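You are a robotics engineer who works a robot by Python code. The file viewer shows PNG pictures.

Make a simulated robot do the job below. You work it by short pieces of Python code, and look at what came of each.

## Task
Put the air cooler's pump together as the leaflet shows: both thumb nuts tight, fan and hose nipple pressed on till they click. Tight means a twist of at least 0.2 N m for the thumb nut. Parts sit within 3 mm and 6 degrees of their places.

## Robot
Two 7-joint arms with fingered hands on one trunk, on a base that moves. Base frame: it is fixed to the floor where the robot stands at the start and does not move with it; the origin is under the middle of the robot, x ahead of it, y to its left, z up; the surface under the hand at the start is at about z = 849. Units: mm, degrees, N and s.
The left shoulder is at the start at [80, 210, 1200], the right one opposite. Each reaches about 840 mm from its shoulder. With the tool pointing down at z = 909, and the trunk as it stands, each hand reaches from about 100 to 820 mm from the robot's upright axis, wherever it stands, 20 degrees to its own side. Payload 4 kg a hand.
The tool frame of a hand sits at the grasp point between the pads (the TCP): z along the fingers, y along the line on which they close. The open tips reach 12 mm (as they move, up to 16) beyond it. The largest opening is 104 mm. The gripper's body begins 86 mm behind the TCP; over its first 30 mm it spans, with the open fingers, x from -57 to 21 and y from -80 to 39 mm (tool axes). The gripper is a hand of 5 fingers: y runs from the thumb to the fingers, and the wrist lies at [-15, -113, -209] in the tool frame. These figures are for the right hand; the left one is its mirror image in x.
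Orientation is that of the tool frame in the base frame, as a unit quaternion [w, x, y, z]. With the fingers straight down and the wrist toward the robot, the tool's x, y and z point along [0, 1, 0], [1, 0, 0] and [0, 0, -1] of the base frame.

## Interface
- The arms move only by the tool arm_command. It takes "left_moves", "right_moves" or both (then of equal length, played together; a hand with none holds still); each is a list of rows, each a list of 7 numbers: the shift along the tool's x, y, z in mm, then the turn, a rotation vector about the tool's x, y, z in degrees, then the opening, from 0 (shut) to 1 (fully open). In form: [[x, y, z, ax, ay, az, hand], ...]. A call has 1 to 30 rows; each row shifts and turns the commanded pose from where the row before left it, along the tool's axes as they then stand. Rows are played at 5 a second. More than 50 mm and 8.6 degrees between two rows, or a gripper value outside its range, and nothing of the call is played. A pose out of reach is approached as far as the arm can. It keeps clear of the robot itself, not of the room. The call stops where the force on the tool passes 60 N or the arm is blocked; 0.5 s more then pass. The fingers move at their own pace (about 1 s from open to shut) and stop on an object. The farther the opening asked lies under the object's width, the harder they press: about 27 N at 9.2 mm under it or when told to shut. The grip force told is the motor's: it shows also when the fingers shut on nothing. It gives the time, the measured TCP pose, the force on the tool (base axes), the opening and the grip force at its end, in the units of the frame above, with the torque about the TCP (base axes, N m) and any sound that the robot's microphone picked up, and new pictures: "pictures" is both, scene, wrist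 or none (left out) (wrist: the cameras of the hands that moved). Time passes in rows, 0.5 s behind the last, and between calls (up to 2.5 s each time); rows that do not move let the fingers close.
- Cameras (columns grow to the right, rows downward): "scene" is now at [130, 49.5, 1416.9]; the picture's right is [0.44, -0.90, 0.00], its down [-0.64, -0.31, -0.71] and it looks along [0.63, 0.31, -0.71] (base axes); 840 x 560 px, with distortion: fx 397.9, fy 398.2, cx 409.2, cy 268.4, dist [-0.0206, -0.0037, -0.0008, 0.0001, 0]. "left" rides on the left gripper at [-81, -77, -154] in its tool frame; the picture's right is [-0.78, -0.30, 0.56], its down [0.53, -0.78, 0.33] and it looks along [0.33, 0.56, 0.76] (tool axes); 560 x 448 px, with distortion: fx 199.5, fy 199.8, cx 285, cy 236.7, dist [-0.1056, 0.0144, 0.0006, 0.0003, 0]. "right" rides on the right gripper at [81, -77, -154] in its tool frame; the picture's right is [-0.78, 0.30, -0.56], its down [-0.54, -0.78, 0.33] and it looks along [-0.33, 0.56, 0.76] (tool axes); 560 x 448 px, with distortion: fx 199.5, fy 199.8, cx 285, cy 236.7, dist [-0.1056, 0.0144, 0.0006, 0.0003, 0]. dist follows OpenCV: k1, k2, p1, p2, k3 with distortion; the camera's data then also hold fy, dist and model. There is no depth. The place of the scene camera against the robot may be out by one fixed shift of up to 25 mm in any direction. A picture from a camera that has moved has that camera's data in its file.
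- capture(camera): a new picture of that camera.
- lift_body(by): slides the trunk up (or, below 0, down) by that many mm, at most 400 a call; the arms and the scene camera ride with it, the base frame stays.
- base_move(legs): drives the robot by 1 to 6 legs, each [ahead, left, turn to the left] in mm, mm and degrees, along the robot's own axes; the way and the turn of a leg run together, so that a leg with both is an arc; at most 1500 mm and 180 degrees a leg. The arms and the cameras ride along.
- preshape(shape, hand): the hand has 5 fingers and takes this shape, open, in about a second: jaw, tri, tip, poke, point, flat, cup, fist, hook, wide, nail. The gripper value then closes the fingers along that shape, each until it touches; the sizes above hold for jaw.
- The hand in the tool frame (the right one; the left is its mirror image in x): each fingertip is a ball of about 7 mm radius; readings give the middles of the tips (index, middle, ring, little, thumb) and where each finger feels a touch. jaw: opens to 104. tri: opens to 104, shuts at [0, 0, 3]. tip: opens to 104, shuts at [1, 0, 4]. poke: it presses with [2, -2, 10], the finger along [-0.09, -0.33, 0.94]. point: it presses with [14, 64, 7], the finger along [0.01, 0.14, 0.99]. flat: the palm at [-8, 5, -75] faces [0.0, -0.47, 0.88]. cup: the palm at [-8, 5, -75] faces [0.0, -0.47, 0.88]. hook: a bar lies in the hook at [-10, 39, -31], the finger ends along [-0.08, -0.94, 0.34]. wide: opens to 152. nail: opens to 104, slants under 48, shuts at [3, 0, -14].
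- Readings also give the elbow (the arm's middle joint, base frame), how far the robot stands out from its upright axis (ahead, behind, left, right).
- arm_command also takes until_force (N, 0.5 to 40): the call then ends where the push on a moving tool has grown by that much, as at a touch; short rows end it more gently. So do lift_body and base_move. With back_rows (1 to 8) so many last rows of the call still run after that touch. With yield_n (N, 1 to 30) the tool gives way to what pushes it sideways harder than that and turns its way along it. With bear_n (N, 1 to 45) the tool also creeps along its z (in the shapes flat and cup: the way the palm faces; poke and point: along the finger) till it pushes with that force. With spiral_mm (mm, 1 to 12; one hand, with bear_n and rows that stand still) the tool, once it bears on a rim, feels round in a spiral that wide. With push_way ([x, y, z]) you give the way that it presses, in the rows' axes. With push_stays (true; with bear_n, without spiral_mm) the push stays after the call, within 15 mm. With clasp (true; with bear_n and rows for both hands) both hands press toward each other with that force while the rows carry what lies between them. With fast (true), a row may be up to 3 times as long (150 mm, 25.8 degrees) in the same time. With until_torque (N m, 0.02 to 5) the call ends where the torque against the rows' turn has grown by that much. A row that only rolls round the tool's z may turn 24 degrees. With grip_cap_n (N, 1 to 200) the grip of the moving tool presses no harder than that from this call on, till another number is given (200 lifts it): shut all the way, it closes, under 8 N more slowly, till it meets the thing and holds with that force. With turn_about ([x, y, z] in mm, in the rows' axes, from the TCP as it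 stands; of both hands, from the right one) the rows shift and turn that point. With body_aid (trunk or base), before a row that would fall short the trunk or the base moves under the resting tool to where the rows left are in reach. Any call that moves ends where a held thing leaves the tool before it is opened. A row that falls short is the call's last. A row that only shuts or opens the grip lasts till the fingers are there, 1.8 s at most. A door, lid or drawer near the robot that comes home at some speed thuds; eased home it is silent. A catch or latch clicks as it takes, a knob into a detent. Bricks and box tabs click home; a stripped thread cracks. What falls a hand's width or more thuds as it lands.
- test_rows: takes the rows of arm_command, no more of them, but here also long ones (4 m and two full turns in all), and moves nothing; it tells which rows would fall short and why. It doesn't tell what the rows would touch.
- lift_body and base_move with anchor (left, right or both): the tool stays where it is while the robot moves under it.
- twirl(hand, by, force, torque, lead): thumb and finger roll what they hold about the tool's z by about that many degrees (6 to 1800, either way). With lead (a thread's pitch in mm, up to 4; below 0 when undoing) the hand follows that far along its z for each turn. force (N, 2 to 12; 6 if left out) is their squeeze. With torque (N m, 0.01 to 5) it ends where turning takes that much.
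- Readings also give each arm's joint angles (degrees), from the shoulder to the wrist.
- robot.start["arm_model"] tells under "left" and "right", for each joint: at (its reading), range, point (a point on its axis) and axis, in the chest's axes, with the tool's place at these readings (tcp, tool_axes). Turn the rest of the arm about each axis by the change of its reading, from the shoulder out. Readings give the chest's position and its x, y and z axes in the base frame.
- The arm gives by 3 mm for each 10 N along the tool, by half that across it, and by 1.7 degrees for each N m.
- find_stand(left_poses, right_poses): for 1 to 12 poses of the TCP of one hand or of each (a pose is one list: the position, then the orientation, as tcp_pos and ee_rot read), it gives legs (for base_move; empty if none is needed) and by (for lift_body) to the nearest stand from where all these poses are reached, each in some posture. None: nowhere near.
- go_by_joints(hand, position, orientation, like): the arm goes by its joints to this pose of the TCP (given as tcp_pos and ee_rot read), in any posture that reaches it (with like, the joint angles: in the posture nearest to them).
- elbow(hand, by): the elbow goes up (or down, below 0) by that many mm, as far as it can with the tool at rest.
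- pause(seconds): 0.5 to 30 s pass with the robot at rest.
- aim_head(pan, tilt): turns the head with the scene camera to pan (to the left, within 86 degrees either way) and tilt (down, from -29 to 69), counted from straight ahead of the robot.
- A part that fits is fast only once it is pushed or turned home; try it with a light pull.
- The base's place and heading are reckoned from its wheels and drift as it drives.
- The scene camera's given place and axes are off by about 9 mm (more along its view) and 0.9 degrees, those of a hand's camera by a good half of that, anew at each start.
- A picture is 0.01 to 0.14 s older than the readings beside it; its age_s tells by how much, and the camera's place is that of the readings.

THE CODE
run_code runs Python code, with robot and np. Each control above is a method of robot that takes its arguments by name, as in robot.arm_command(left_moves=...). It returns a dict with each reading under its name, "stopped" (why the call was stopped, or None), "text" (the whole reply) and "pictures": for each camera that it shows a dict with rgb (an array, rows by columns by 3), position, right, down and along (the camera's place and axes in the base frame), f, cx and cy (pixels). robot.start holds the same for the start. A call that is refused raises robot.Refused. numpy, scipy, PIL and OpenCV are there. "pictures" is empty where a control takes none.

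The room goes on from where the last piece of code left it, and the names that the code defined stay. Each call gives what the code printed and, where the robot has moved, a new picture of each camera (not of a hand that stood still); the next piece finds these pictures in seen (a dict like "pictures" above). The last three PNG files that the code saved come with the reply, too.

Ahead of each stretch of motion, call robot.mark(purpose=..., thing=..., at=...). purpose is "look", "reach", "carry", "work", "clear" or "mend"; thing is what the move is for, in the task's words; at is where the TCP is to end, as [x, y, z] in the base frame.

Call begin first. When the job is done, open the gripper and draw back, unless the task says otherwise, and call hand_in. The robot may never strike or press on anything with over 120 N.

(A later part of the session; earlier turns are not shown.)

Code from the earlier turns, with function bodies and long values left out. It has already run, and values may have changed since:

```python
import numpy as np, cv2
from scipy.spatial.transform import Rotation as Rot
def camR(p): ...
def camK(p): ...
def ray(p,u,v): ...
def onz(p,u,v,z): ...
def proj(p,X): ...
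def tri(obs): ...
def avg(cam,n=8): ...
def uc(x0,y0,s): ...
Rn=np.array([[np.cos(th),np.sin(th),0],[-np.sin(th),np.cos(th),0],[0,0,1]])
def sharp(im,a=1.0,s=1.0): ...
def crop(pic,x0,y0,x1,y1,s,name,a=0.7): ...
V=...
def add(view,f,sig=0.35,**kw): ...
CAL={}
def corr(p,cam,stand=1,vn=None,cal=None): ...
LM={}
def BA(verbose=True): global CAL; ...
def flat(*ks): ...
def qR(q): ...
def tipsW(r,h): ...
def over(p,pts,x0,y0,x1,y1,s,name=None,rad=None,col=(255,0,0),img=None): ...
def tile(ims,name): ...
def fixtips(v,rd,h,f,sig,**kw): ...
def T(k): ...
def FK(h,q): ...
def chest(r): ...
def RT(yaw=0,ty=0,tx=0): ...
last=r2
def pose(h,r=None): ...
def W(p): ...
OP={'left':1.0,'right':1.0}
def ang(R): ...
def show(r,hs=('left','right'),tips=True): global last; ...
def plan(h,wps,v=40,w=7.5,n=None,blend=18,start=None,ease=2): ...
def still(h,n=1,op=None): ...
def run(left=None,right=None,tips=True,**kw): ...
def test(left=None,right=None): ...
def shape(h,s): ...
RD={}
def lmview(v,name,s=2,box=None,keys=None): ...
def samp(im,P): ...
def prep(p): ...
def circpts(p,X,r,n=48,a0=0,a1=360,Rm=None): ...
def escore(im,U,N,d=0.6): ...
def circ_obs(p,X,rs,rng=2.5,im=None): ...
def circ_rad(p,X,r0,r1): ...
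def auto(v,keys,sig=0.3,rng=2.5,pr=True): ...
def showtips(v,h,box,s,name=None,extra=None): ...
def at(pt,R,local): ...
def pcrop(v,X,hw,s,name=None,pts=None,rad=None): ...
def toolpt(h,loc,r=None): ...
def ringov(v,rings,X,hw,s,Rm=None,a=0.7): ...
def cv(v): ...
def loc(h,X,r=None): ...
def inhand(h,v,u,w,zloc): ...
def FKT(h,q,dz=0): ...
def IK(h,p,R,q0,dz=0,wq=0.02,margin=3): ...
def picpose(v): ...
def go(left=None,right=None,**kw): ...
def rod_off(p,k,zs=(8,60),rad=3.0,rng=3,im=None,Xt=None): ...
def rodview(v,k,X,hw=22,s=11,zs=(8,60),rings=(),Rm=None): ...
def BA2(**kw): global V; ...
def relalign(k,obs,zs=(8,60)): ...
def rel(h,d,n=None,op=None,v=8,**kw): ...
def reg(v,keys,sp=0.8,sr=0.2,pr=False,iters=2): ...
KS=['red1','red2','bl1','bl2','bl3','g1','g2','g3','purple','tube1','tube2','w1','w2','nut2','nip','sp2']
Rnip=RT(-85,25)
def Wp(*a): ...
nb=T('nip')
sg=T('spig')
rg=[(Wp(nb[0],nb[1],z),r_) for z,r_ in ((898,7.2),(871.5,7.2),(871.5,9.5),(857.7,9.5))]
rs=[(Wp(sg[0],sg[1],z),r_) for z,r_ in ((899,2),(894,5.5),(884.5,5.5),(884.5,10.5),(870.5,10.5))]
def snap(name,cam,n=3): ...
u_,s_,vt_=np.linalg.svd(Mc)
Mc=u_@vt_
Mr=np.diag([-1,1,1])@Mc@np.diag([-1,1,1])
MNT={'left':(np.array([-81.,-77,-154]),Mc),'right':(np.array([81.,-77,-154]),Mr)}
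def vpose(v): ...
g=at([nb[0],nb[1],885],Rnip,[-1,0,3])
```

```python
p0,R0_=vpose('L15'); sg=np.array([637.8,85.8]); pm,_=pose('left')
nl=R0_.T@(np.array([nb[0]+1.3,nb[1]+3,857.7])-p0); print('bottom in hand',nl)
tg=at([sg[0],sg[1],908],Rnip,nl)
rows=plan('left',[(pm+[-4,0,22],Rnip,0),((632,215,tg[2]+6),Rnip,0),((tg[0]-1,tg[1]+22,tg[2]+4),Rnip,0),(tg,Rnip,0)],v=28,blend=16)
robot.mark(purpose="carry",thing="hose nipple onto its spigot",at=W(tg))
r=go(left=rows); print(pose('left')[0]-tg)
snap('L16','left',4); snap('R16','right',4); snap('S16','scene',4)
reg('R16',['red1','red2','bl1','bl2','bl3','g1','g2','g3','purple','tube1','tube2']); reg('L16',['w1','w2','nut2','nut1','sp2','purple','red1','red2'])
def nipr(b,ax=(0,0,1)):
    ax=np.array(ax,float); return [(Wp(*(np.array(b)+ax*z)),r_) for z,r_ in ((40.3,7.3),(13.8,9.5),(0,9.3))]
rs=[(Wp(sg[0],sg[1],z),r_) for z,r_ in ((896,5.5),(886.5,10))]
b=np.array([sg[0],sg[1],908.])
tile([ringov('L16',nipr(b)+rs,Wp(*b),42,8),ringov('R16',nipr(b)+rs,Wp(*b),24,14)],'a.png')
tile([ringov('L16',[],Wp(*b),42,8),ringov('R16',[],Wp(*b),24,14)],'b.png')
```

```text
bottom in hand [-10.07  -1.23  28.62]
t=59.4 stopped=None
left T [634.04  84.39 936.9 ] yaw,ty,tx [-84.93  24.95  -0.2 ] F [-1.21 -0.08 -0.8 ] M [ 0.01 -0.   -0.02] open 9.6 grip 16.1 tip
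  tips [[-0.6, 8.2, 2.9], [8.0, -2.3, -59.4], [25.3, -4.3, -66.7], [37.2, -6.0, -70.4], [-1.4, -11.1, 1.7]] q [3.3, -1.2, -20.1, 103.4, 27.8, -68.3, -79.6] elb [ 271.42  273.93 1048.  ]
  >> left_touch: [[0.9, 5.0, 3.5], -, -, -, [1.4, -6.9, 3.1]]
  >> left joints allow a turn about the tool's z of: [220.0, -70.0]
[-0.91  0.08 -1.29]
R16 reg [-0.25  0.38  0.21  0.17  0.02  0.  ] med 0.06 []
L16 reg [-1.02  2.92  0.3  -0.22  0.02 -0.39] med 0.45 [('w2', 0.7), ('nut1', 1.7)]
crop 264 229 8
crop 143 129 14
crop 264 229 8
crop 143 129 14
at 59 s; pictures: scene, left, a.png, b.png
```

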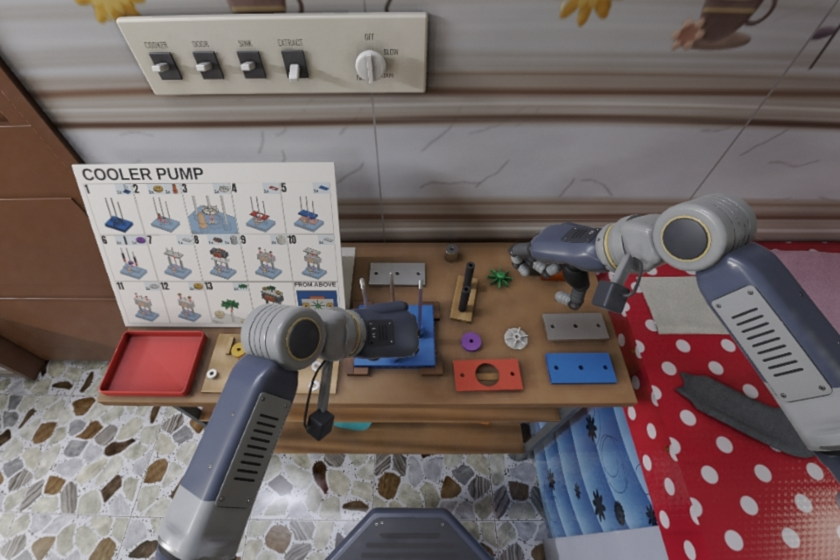

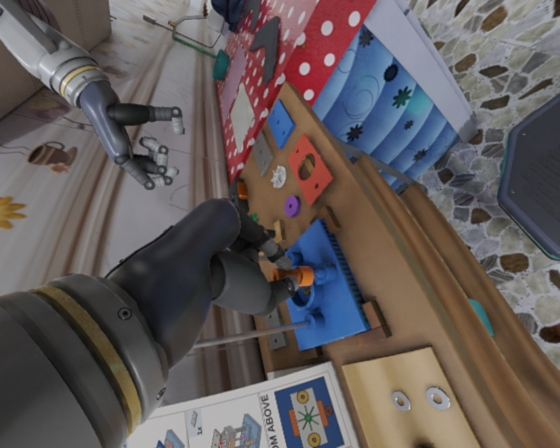

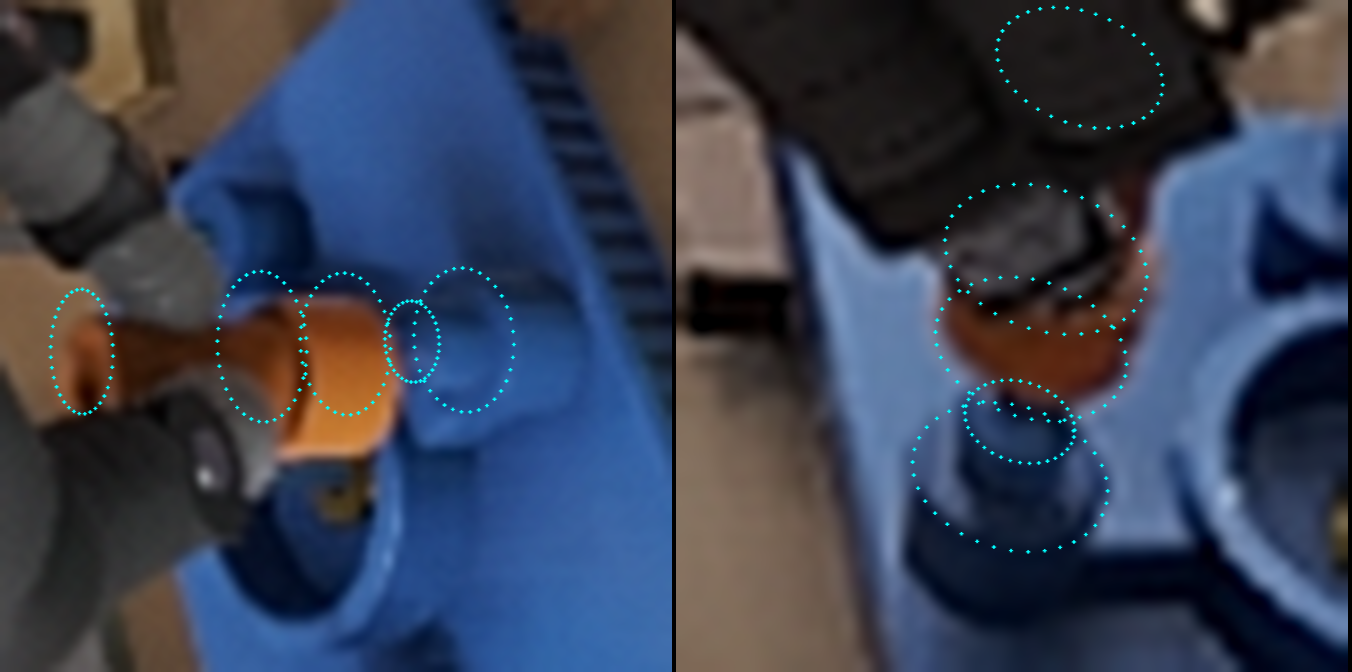

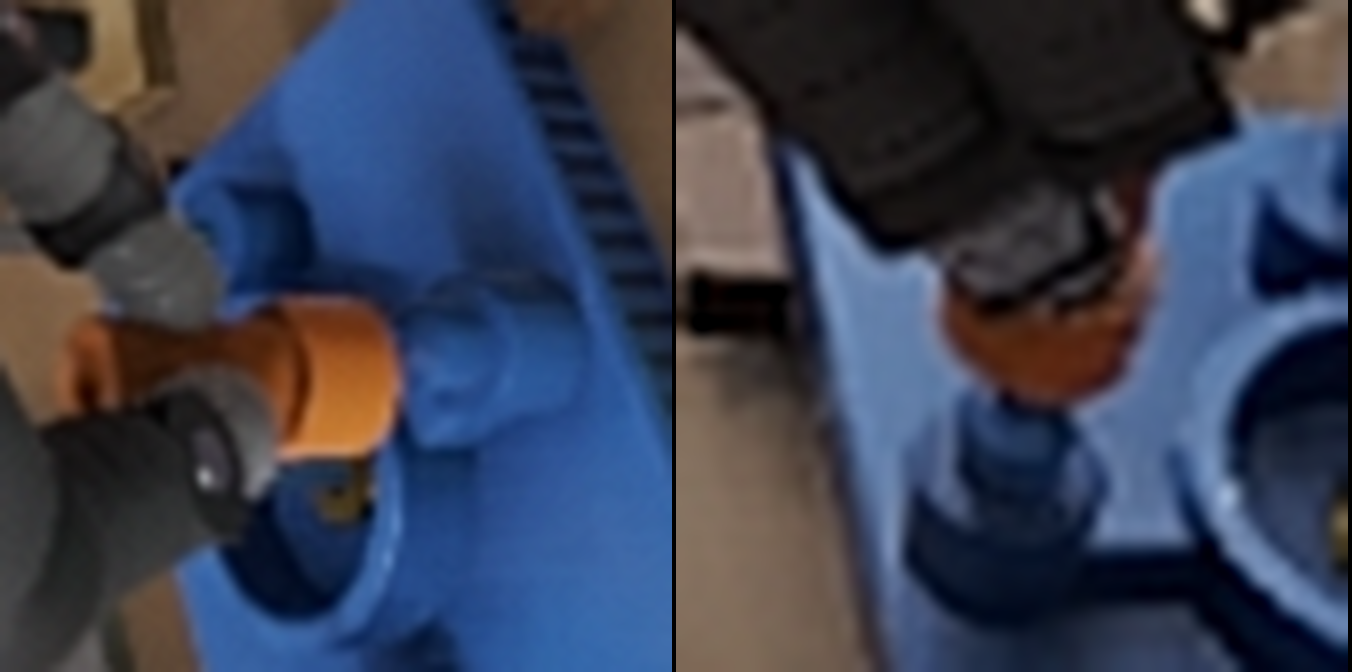

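```python
def wrows(h,steps,op=None):
    p,R=pose(h); return [[*map(float,R.T@np.array(d,float)),0,0,0,OP[h] if op is None else op/104] for d in steps]
robot.mark(purpose="work",thing="hose nipple (press on till it clicks)",at=W(pose('left')[0]+[-1.2,-1.3,-22]))
r=go(left=wrows('left',[(-1.2,-1.3,-4)]+[(0,0,-4)]*2+[(0,0,-2.5)]*8),until_force=15)
snap('L17','left',3); snap('R17','right',3); CAL['R17']=CAL['R16']
b=np.array([sg[0],sg[1],886.5])
tile([ringov('L17',[],Wp(*b)+[0,0,12],42,8),ringov('R17',nipr(b),Wp(*b)+[0,0,12],24,14)],'a.png')
```

```text
t=62.1 stopped=stopped in row 11 (left hand): the force on the tool changed by as much as was asked; the commanded pose now lies on the row's line, as far along as the tool got
left T [629.03  81.24 914.1 ] yaw,ty,tx [-85.22  24.89  -0.36] F [-4.22 -1.31  1.  ] M [-0.02 -0.02 -0.02] open 5.4 grip 27.4 tip
  tips [[-2.6, 3.4, 1.7], [8.0, -2.3, -59.4], [25.3, -4.3, -66.7], [37.2, -6.0, -70.4], [-3.4, -7.4, 1.0]] q [3.0, -2.9, -20.2, 100.3, 28.2, -64.1, -81.8] elb [ 262.52  273.84 1050.2 ]
  >> left_touch: [[2.9, 3.3, 7.7], -, -, -, [1.9, -8.6, 9.9]]
  >> left joints allow a turn about the tool's z of: [220.0, -60.0]
  >> heard: snap
  >> stopped in row 11 (left hand): the force on the tool changed by as much as was asked; the commanded pose now lies on the row's line, as far along as the tool got
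crop 253 237 8
crop 143 133 14
at 62 s; pictures: scene, left, a.png
```

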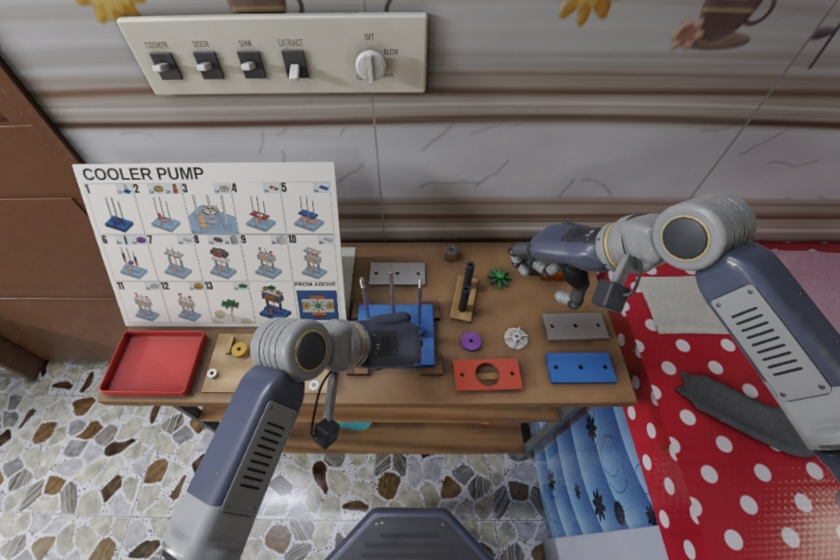

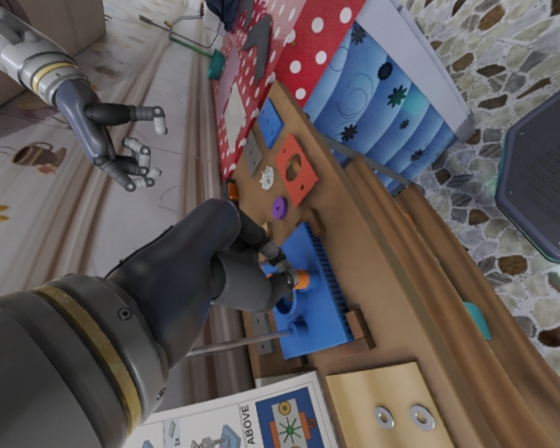

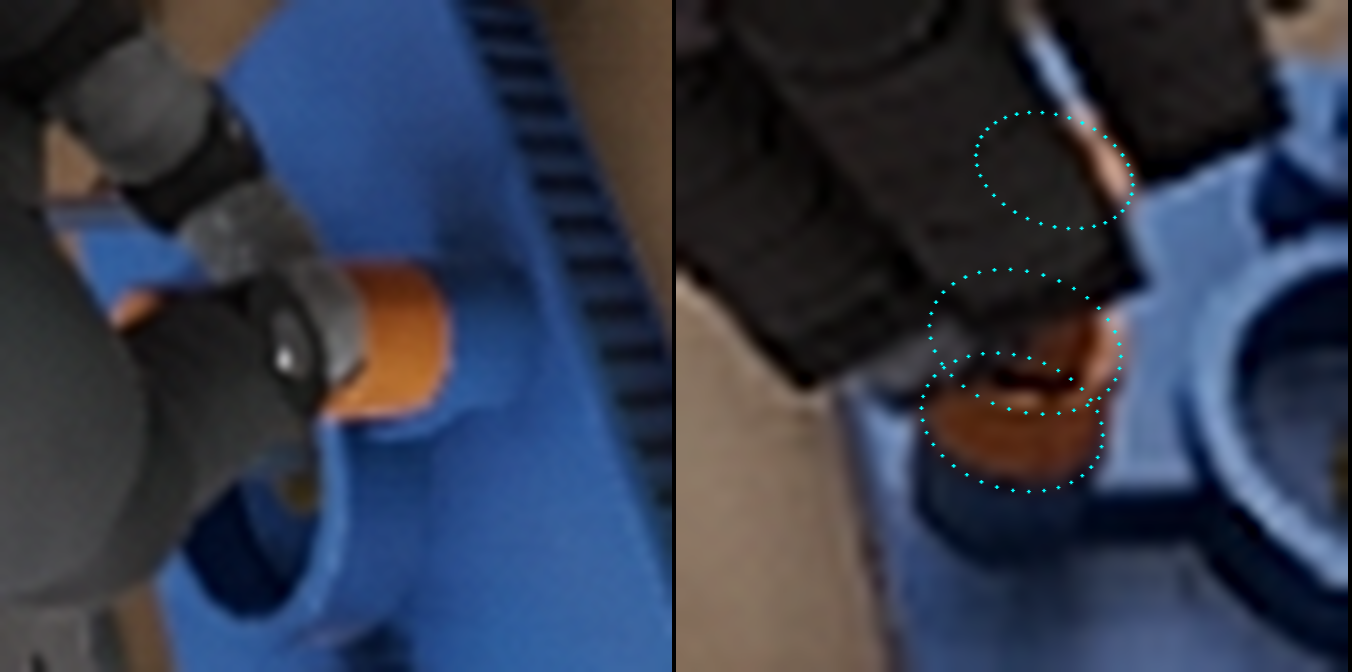

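```python
p0,_=pose('left'); tg=np.array([637.3,84.3,917])
robot.mark(purpose="work",thing="hose nipple (light pull to check)",at=W(tg+[0,0,2]))
r=go(left=still('left',1,24)+plan('left',[(tg,Rnip,22)],n=2)+still('left',1,0),grip_cap_n=10)
z0=pose('left')[0][2]
r=go(left=wrows('left',[(0,0,1)]*4),until_force=2.5); print('rose',pose('left')[0][2]-z0)
snap('L18','left',3); snap('R18','right',3); CAL['R18']=CAL['R16']
tile([ringov('L18',[],Wp(*b)+[0,0,12],42,8),ringov('R18',nipr(b),Wp(*b)+[0,0,12],24,14)],'a.png')
```

```text
t=66.0 stopped=None
left T [641.63  84.98 916.1 ] yaw,ty,tx [-84.54  25.11   0.39] F [ 2.29 -1.6   0.2 ] M [-0.04 -0.05 -0.02] open 7.6 grip 9.4 tip
  tips [[-1.3, 11.4, 5.5], [8.4, -2.9, -52.8], [25.4, -7.2, -60.4], [36.1, -7.1, -66.3], [0.0, -10.7, 1.9]] q [3.2, -1.1, -19.8, 99.3, 28.1, -64.6, -81.4] elb [ 269.04  273.86 1049.7 ]
  >> left_touch: [[-2.6, 7.1, 4.3], -, -, -, [-2.0, -6.1, 1.8]]
  >> left joints allow a turn about the tool's z of: [220.0, -60.0]
t=67.4 stopped=stopped in row 4 (left hand): the force on the tool changed by as much as was asked; the commanded pose now lies on the row's line, as far along as the tool got
left T [641.81  84.91 916.3 ] yaw,ty,tx [-84.69  24.96   0.34] F [ 1.92 -2.   -1.  ] M [-0.02 -0.02  0.01] open 6.7 grip 10.0 tip
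  tips [[-1.5, 11.0, 4.3], [8.9, -1.9, -58.4], [25.1, -4.2, -66.2], [37.0, -4.6, -70.1], [-0.3, -10.9, 2.6]] q [3.2, -0.9, -19.8, 99.2, 28.1, -64.7, -81.3] elb [ 274.42  274.84 1049.9 ]
  >> left_touch: [[-1.9, 7.3, 3.4], -, -, -, [-2.2, -6.5, 1.9]]
  >> left joints allow a turn about the tool's z of: [220.0, -70.0]
  >> stopped in row 4 (left hand): the force on the tool changed by as much as was asked; the commanded pose now lies on the row's line, as far along as the tool got
rose 0.1999999999999318
crop 260 227 8
crop 143 133 14
at 67 s; pictures: scene, left, a.png
```

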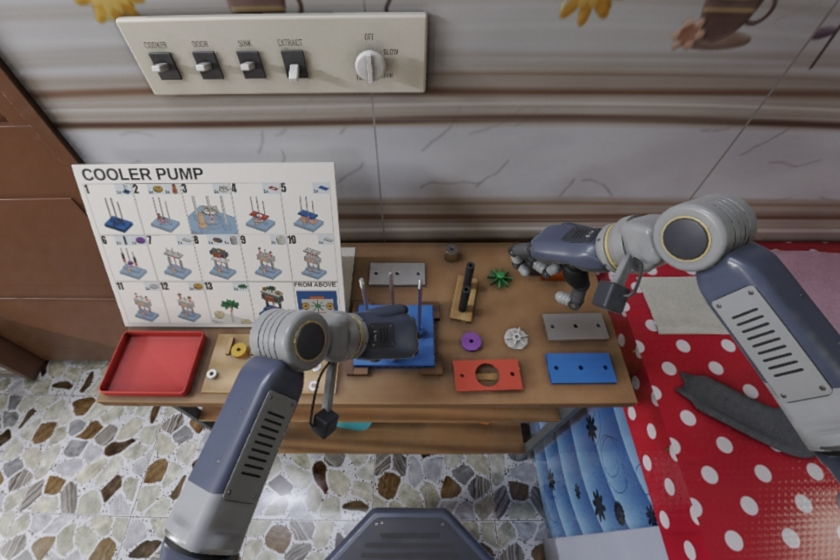

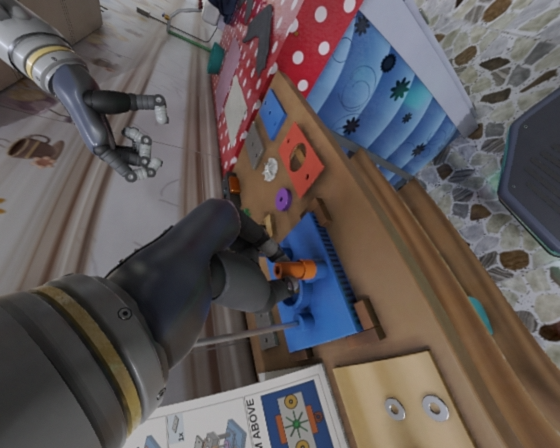

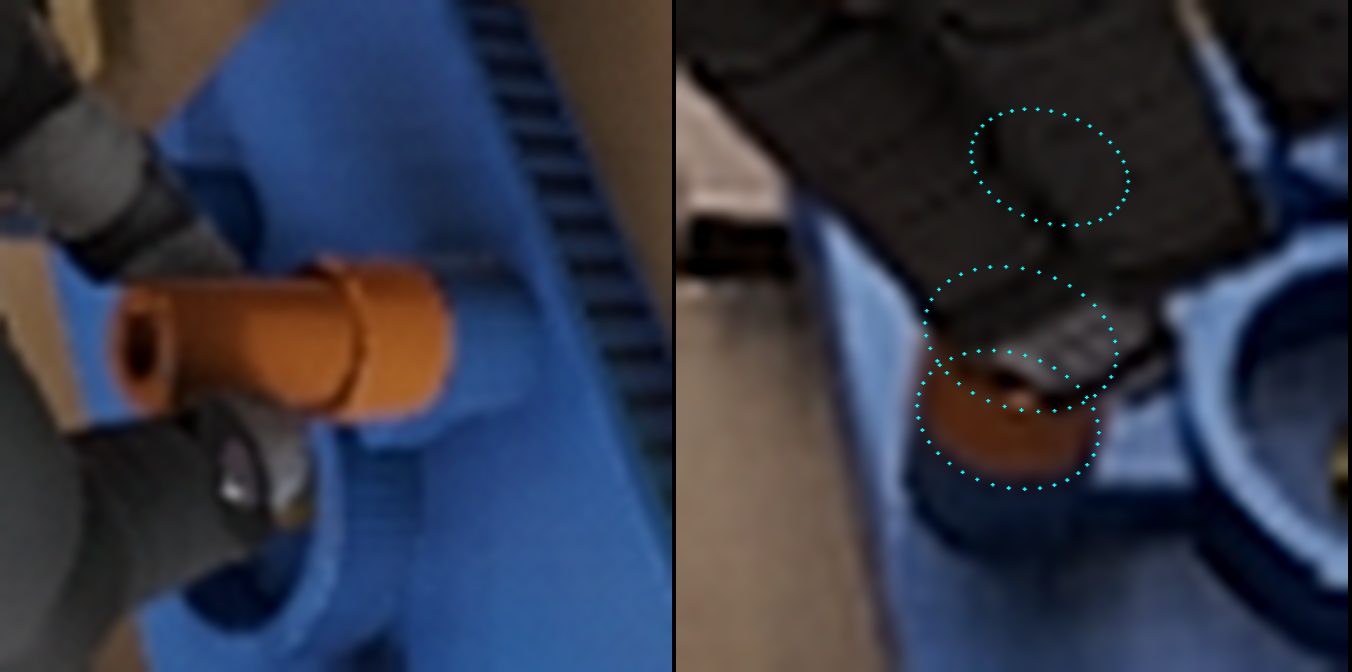

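```python
p=cv('R2'); ic=T('imp'); f=uc(185,195,9)
for a,b_ in [(517,905),(465,803),(355,785),(285,890),(338,1005),(458,1005)]:
    X=Rn@onz(p,*f(a,b_),862); d=X-ic; print('vane',np.degrees(np.arctan2(d[1],d[0])).round(1),np.hypot(d[0],d[1]).round(1))
rg=[(Wp(ic[0],ic[1],856),21.5),(Wp(ic[0],ic[1],862),3.5)]
tile([ringov('R2',rg,LM['imp'],20,12),ringov('S1',rg,LM['imp'],20,12),ringov('L10',rg,LM['imp'],16,15)],'a.png')
tile([ringov(v,[],LM['imp'],18,13) for v in ('S1a','L2','L16')],'b.png')
```

```text
vane -22.8 20.4
vane 37.8 19.7
vane 96.7 21.2
vane 157.4 20.9
vane -142.6 20.9
vane -81.7 20.3
crop 209 274 12
crop 518 272 12
crop 364 167 15
crop 681 455 13
crop 367 0 13
crop 257 158 13
at 67 s; pictures: a.png, b.png
```

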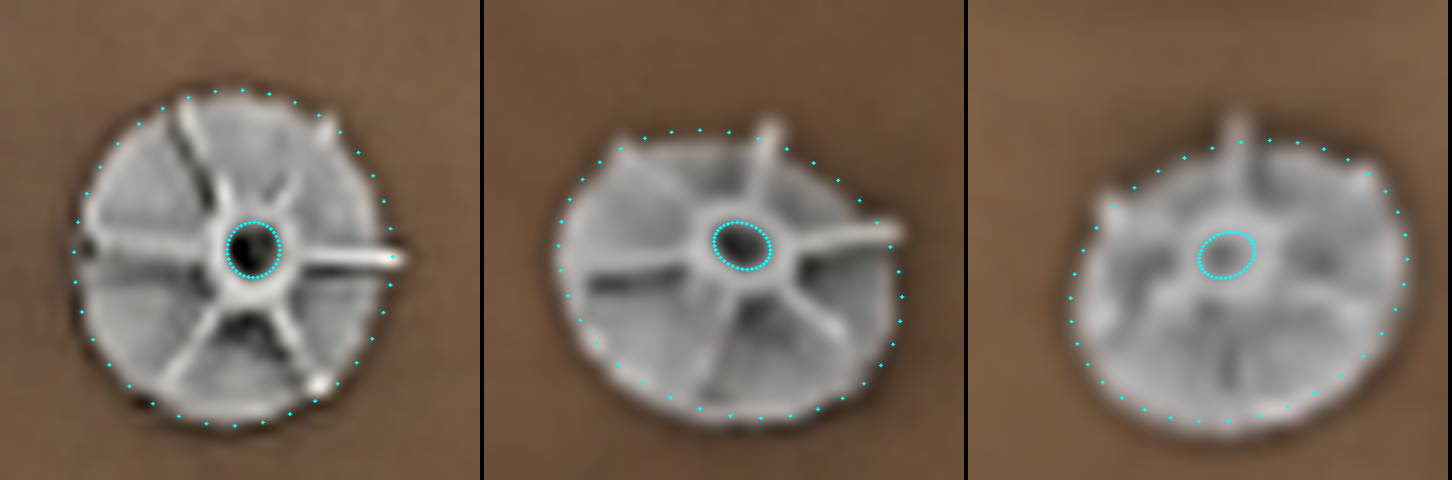

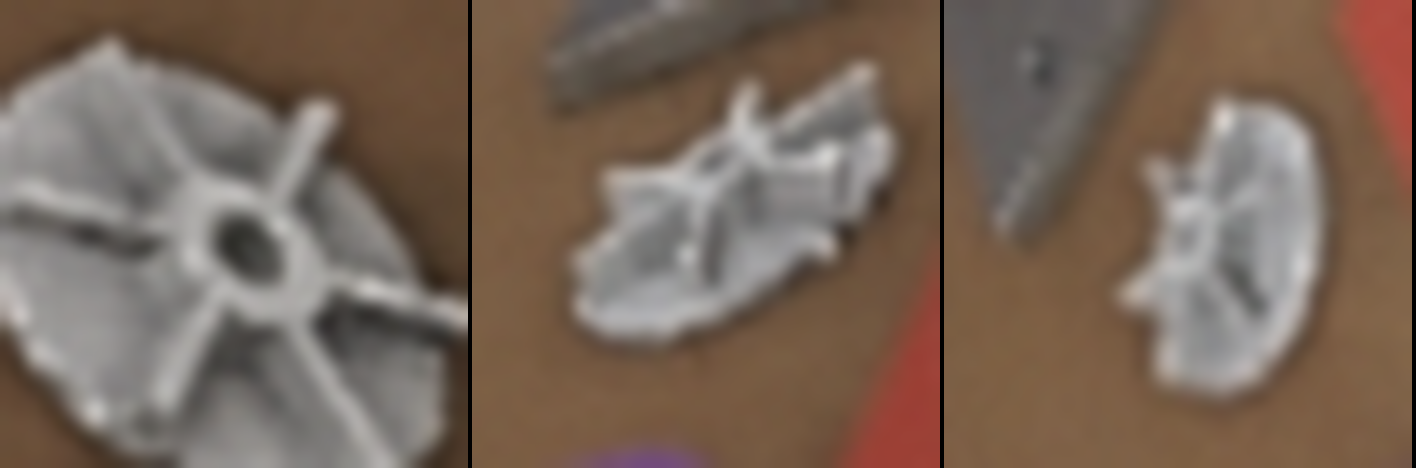

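```python
robot.mark(purpose="clear",thing="hose nipple",at=W([635,90,950]))
r=go(left=still('left',1,30),tips=False)
p0,_=pose('left')
lrows=plan('left',[(p0+[-10,0,34],Rnip,30),((615,215,995),RT(-72,18),30),((675,312,1040),RT(-50),30)],v=32,blend=20)
Ri=RT(67.5); zt=853.5
gi=at([ic[0],ic[1],zt+4+7],Ri,[1.8,0.3,-14])
rrows=plan('right',[(gi+[0,0,22],Ri,47)],v=22)
robot.mark(purpose="reach",thing="impeller",at=W(gi+[0,0,22]))
r=go(lrows,rrows); print(pose('right')[0]-gi)
snap('L19','left',4); snap('R19','right',4); snap('S19','scene',4)
for k in ('nip',): pass
reg('R19',['red1','red2','bl1','bl2','bl3','purple','imp']); print(vpose('R19')[0]-gi, ang(vpose('R19')[1]))
reg('L19',['red1','red2','bl1','purple','w1','w2','nut2','sp2','tube1'])
tile([ringov('R19',[(Wp(ic[0],ic[1],855),21),(Wp(ic[0],ic[1],862),3.5)],LM['imp'],50,8)],'a.png')
tile([ringov(v,nipr(b),Wp(*b)+[0,0,12],26,12) for v in ('L19','R19')],'b.png')
```

```text
t=68.9 stopped=None
left T [641.05  86.58 916.  ] yaw,ty,tx [-84.67  25.09   0.42] F [ 0.37 -0.14 -0.1 ] M [-0.01  0.03 -0.01] open 32.1 grip 0.1 tip
  >> left_mean force: [0.36, -0.59, -0.79]
  >> right_mean force: [0.11, 0.03, -0.05]
  >> left joints allow a turn about the tool's z of: [220.0, -70.0]
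t=72.3 stopped=None
left T [ 675.75  313.88 1039.5 ] yaw,ty,tx [-50.04   0.03  -0.41] F [-1.15 -0.21 -0.6 ] M [-0.01  0.   -0.01] open 32.1 grip 0.1 tip
  tips [[0.6, 22.8, 4.1], [8.2, -4.0, -46.9], [24.2, -6.7, -55.6], [37.3, -7.7, -62.0], [-0.9, -21.3, 3.4]] q [22.4, 24.2, 2.2, 99.2, 37.0, -107.9, -58.2] elb [ 393.81  309.09 1069.8 ]
right T [ 685.09 -133.9   873.3 ] yaw,ty,tx [67.49 -0.    0.11] F [0.33 0.3  1.  ] M [ 0.01 -0.    0.01] open 46.9 grip 0.0 nail
  tips [[1.3, 31.2, -13.6], [-9.0, -3.1, -47.3], [-25.0, -6.7, -55.8], [-36.0, -8.1, -62.4], [1.4, -30.6, -14.5]] q [63.4, 40.8, -87.6, 74.5, 75.0, -59.9, -64.7] elb [ 369.29 -333.12 1123.7 ]
  >> left joints allow a turn about the tool's z of: [160.0, -260.0]
  >> right joints allow a turn about the tool's z of: [130.0, -130.0]
[-0.55  1.18 22.8 ]
R19 reg [-0.59 -0.27  1.52 -0.09 -0.02 -0.15] med 0.25 [('bl3', 1.1)]
[-0.92  1.02 22.88] [67.29  0.02  0.17]
L19 reg [-1.2   0.03  0.3  -0.    0.11  0.09] med 0.19 []
crop 229 229 8
crop 357 134 12
crop 234 57 12
at 72 s; pictures: scene, right, left, a.png, b.png
```

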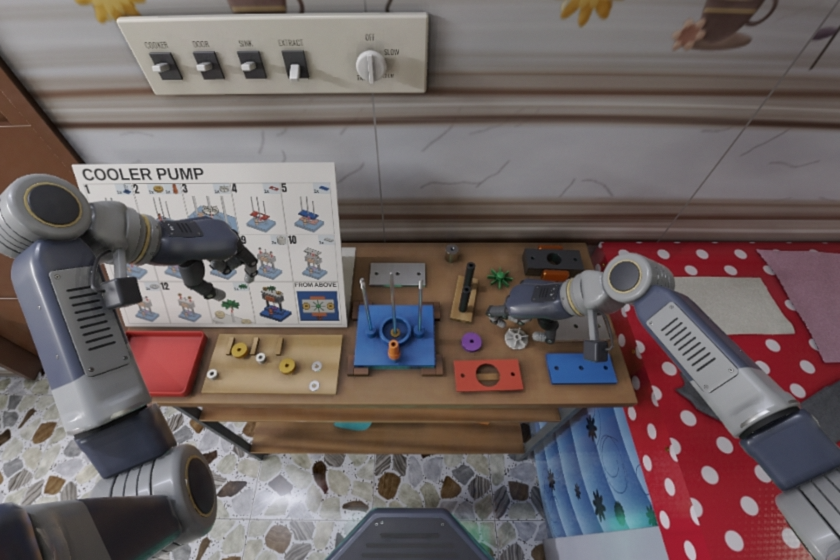

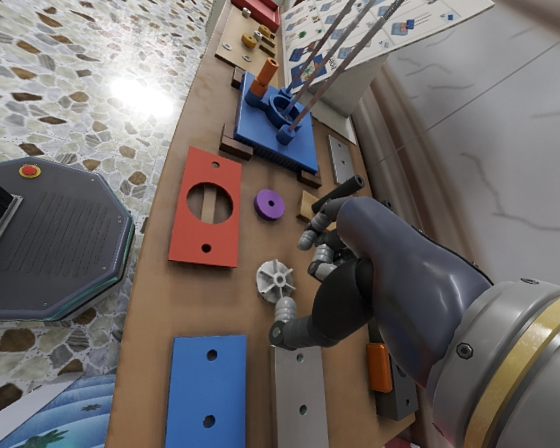

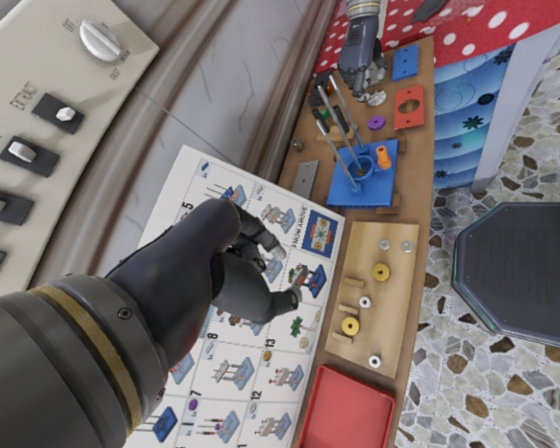

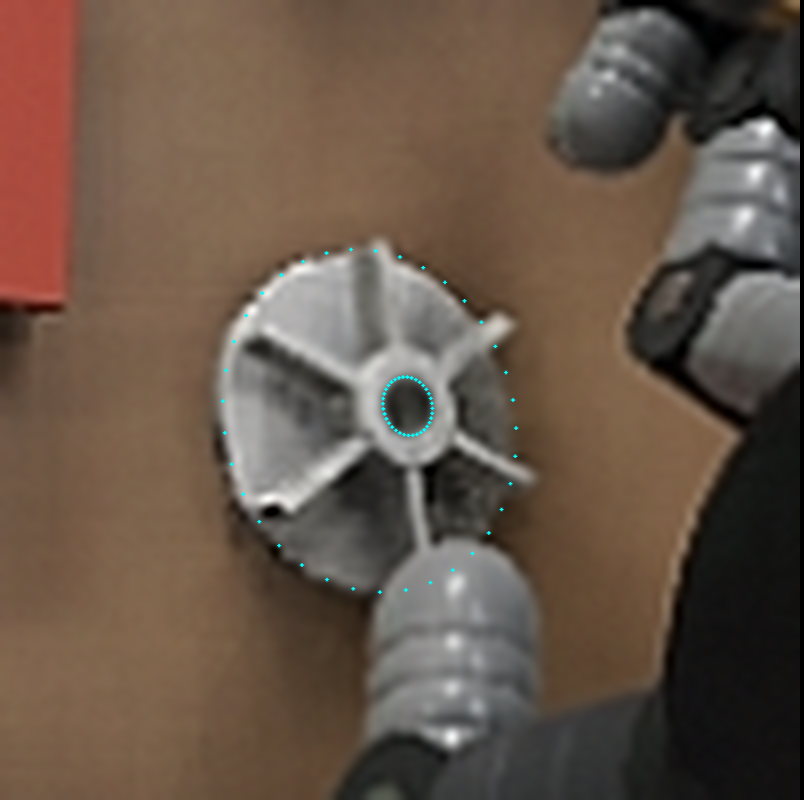

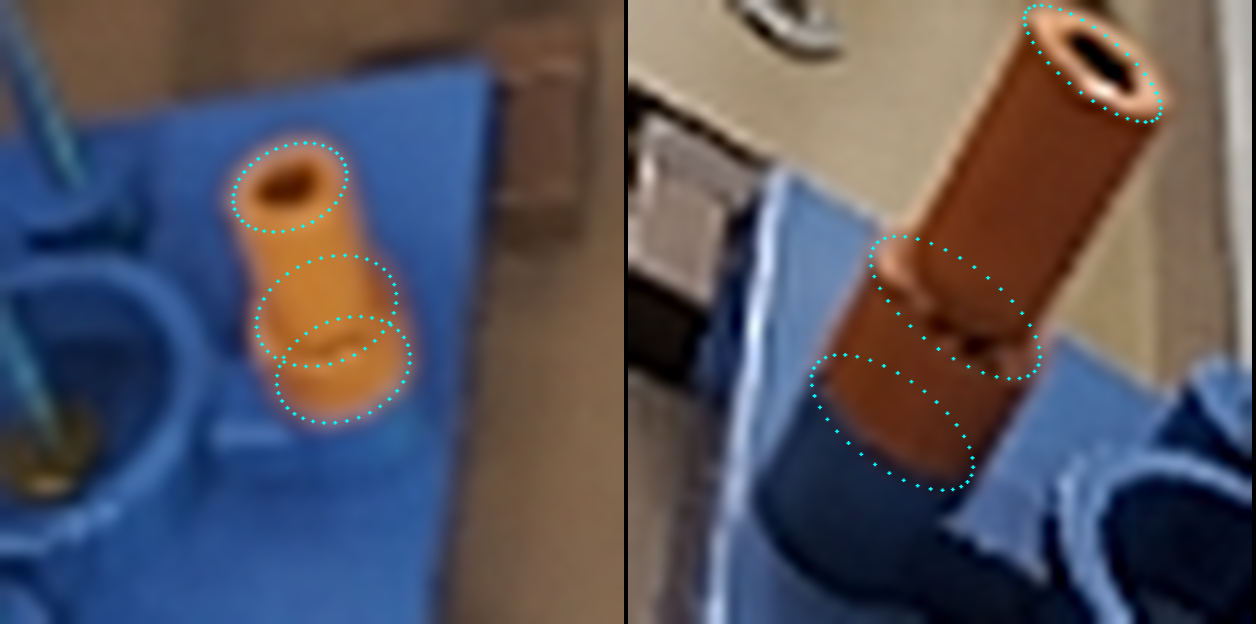

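```python
robot.mark(purpose="reach",thing="impeller",at=W(gi-[0,0,5]))
r=go(right=wrows('right',[(0.75,-1.1,-6),(0,0,-9),(0,0,-6),(0,0,-2.5)]))
snap('R20','right',2); c1=ringov('R20',[],LM['imp'],50,7)
tile([c1],'a.png')
```

```text
t=73.3 stopped=None
right T [ 685.85 -137.6   849.2 ] yaw,ty,tx [67.49 -0.    0.11] F [ 0.97  0.6  -0.3 ] M [ 0.    0.01 -0.01] open 46.9 grip 0.1 nail
  tips [[1.3, 31.2, -13.6], [-9.0, -3.1, -47.3], [-25.0, -6.7, -55.8], [-36.0, -8.1, -62.4], [1.4, -30.6, -14.5]] q [61.7, 39.1, -86.8, 69.5, 75.7, -57.9, -68.9] elb [ 369.49 -323.7  1117.  ]
  >> right joints allow a turn about the tool's z of: [120.0, -120.0]
crop 243 220 7
at 73 s; pictures: scene, right, a.png
```

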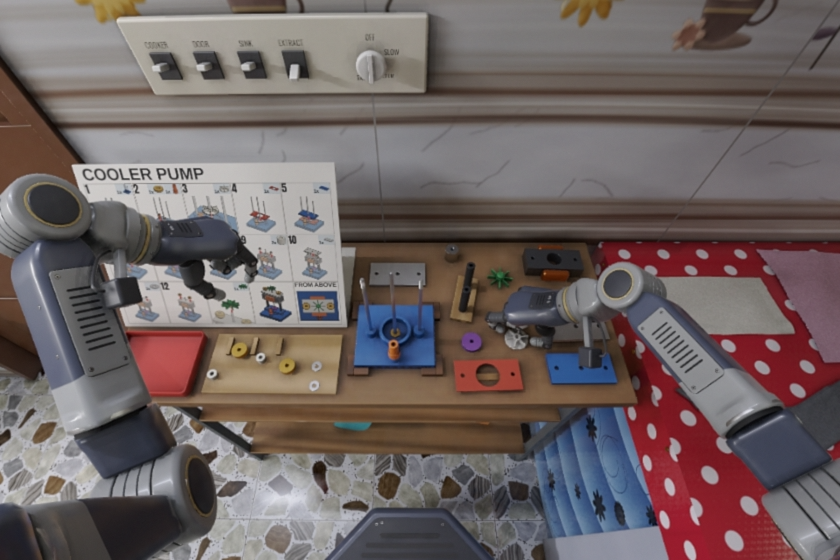

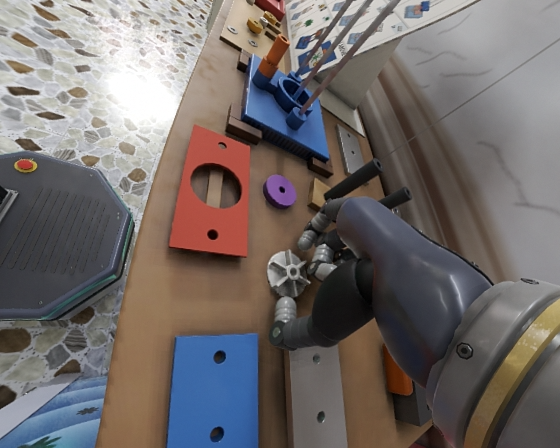

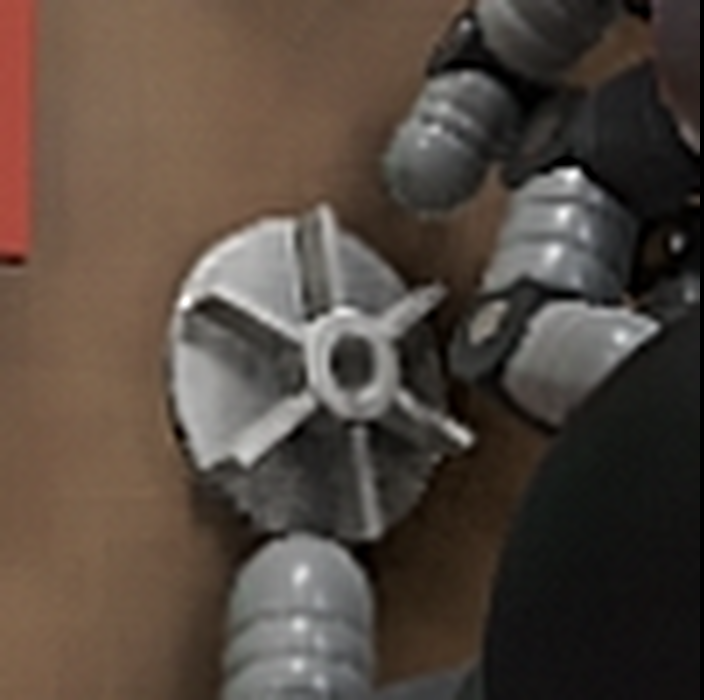

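```python
reg('R20',['red1','red2','bl1','bl2','purple','imp','g1']); pv,Rv=vpose('R20'); print(pv,pv-gi, Rv.T@(T('imp')-pv))
```

```text
R20 reg [-1.06  0.35  1.1   0.03 -0.1  -0.11] med 0.16 []
[ 686.45 -136.28  848.88] [ 0.81 -1.2  -1.62] [  3.     1.08 -12.97]
at 73 s; pictures: none, as the robot has not moved
```

```python
r=go(right=wrows('right',[(-0.6,1.4,0)])+still('right',4),bear_n=3)
r=go(right=still('right',1,0),bear_n=3,grip_cap_n=5)
snap('R21','right',2)
robot.mark(purpose="carry",thing="impeller",at=W(pose('right')[0]+[0,0,36]))
r=go(right=[[0,0,-4,0,0,0,0]]+[[0,0,-8,0,0,0,0]]*3)
snap('R22','right',3)
tile([crop(V[v][0],245,225,335,315,8,None) for v in ('R21','R22')],'a.png')
```

```text
t=74.5 stopped=None
right T [ 684.78 -134.75  844.1 ] yaw,ty,tx [67.26 -0.    0.11] F [ 1.01 -0.16  2.  ] M [ 0.01 -0.01 -0.01] open 46.9 grip 0.1 nail
  tips [[1.3, 31.2, -13.6], [-9.0, -3.1, -47.3], [-25.0, -6.7, -55.8], [-36.0, -8.1, -62.4], [1.4, -30.6, -14.5]] q [61.5, 38.6, -86.9, 68.8, 75.5, -57.3, -69.3] elb [ 371.36 -321.83 1112.4 ]
  >> left_mean force: [0.2, 0.08, 0.04]
  >> right_mean force: [-0.13, -0.23, 0.5]
  >> right_touch: [[3.8, 27.6, -6.3], -, -, -, [-1.8, -26.3, -5.8]]
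  >> right joints allow a turn about the tool's z of: [120.0, -120.0]
t=75.2 stopped=None
right T [ 686.68 -134.5   843.4 ] yaw,ty,tx [67.26  0.    0.  ] F [0.52 1.41 3.8 ] M [ 0.05 -0.02  0.02] open 39.3 grip 3.4 nail
  tips [[1.5, 25.7, -13.5], [-9.0, -3.1, -47.3], [-25.0, -6.7, -55.8], [-36.0, -8.1, -62.4], [1.8, -26.1, -14.7]] q [61.4, 38.5, -86.8, 68.7, 75.6, -57.3, -69.5] elb [ 370.7  -323.61 1114.4 ]
  >> right_touch: [[3.2, 21.6, -7.5], -, -, -, [3.1, -20.0, -8.7]]
  >> right joints allow a turn about the tool's z of: [120.0, -120.0]
t=76.5 stopped=None
right T [ 685.58 -134.3   870.4 ] yaw,ty,tx [67.26 -0.    0.11] F [-0.42 -0.27 -0.4 ] M [0.   0.01 0.01] open 35.4 grip 2.9 nail
  tips [[1.6, 25.3, -14.2], [-9.1, -3.0, -55.2], [-25.1, -6.7, -63.4], [-36.7, -6.5, -67.6], [1.8, -26.1, -14.7]] q [63.0, 40.0, -86.7, 73.7, 74.3, -60.1, -65.3] elb [ 366.53 -331.34 1120.6 ]
  >> right_touch: [[-1.6, 20.6, -8.1], -, -, -, [4.6, -21.0, -8.3]]
  >> right joints allow a turn about the tool's z of: [130.0, -130.0]
at 77 s; pictures: scene, right, a.png
```

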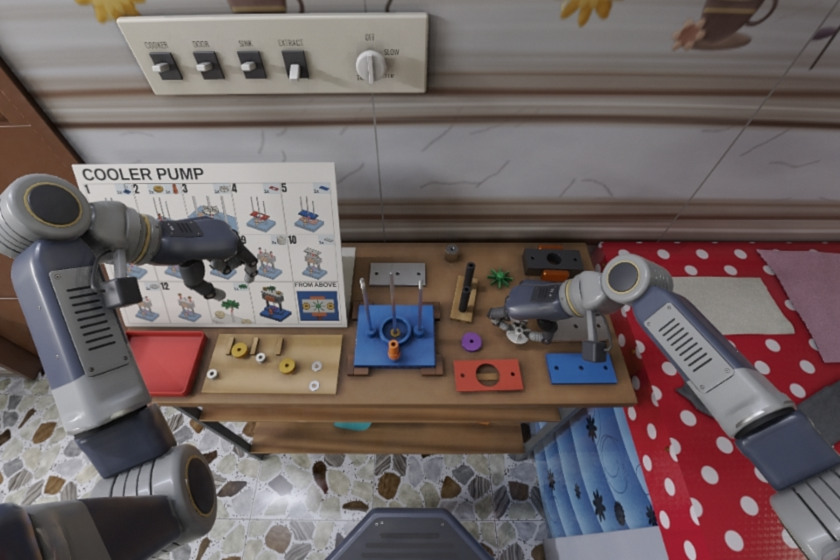

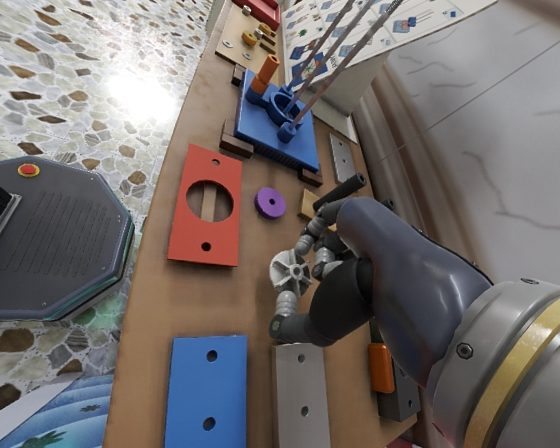

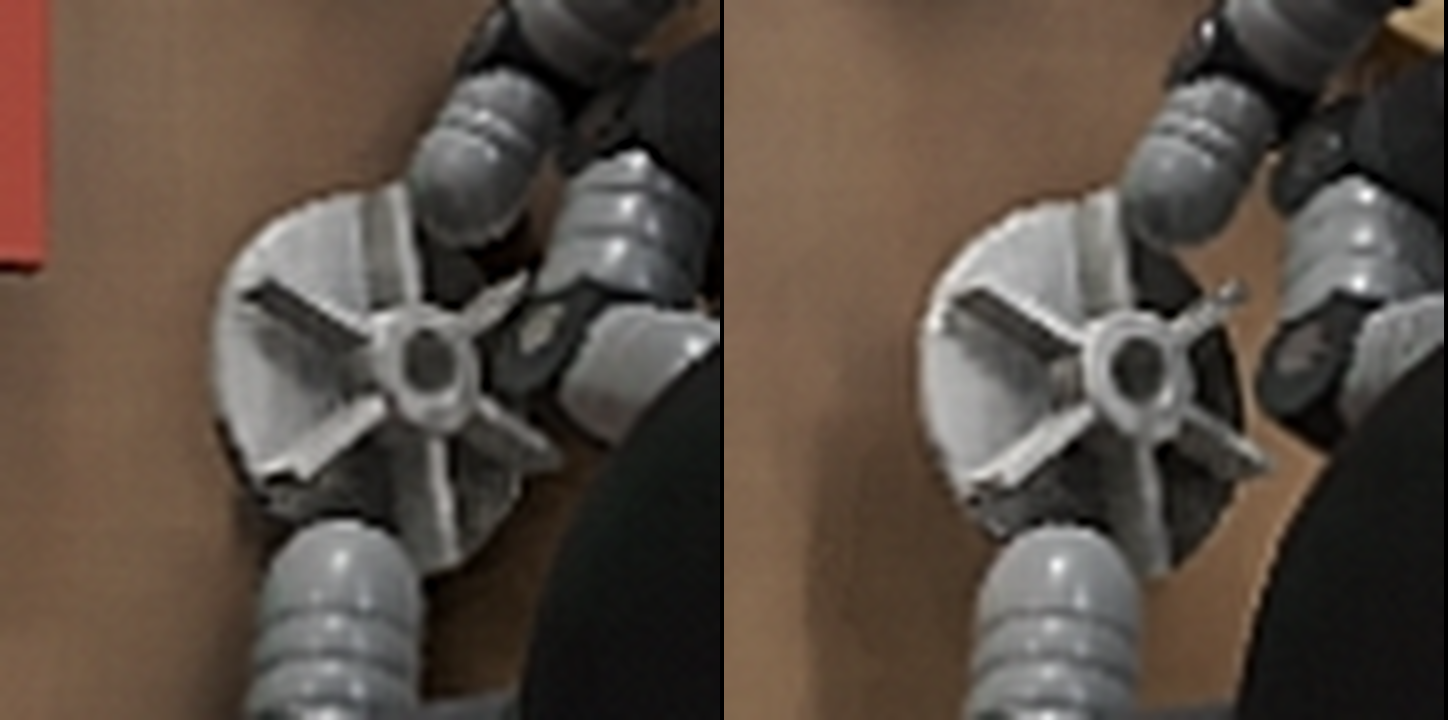

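```python
def inh(v,u,w,zloc):
    p=cv(v); o,d=ray(p,u,w); pt,Rt=vpose(v); o=Rt.T@(Rn@o-pt); d=Rt.T@Rn@d; return o+d*(zloc-o[2])/d[2]
hl=inh('R22',*uc(245,225,8)(1137-724,366),-17.5); print(hl)
c=T('rodC'); Ri=RT(45)
tg=at([c[0],c[1],1059.5+11+11],Ri,hl)
rows=plan('right',[((684,-115,985),RT(60),0),((683,-30,1074),RT(50),0),(tg+[0,-25,8],Ri,0),(tg,Ri,0)],v=32,blend=30)
robot.mark(purpose="carry",thing="impeller onto the shaft",at=W(tg))
r=go(right=rows); print(pose('right')[0]-tg)
snap('R23','right',4); snap('L23','left',4); snap('S23','scene',4)
reg('L23',['red1','red2','bl1','bl2','purple','w1','w2','nut2','sp2','nut1','sp1']); reg('R23',['red1','red2','purple','w1','w2','nut2','sp2','nut1','sp1','tube1','h1','h2'])
X=toolpt('right',hl)
def impr(X): return [(X,3.5),(X,6.5),(X-[0,0,8.5],21)]
tile([rodview('R23','rodC',X-[0,0,10],30,11,zs=(25,80),rings=impr(X)),rodview('L23','rodC',X-[0,0,10],30,11,rings=impr(X))],'a.png')
```

```text
[  2.86   1.43 -17.5 ]
t=79.7 stopped=None
right T [ 684.68   82.8  1062.7 ] yaw,ty,tx [45.2  -0.3   0.29] F [-0.91  0.13 -0.5 ] M [-0.04 -0.02  0.01] open 35.4 grip 3.1 nail
  tips [[1.6, 25.3, -14.2], [-9.2, -3.2, -53.1], [-25.2, -5.9, -61.3], [-36.5, -7.0, -67.0], [1.8, -26.1, -14.7]] q [25.3, 54.1, -75.2, 100.8, 42.9, -73.4, 19.5] elb [ 506.62 -269.92 1170.8 ]
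  >> right_touch: [[-0.8, 19.9, -8.0], -, -, -, [4.7, -20.7, -7.3]]
  >> right joints allow a turn about the tool's z of: [150.0, -180.0]
[-0.71  0.15 -1.3 ]
L23 reg [-0.82  0.39 -0.04  0.01  0.25  0.05] med 0.18 [('w1', 0.7)]
R23 reg [-0.16 -0.48  0.75  0.05  0.21  0.21] med 0.26 [('h1', 0.8), ('h2', 3.1)]
R23 crop 259 242 11 rod off [-0.3 -0.9] score 10.4
L23 crop 286 47 11 rod off [-1.07  0.54] score 17.0
at 80 s; pictures: scene, right, a.png
```

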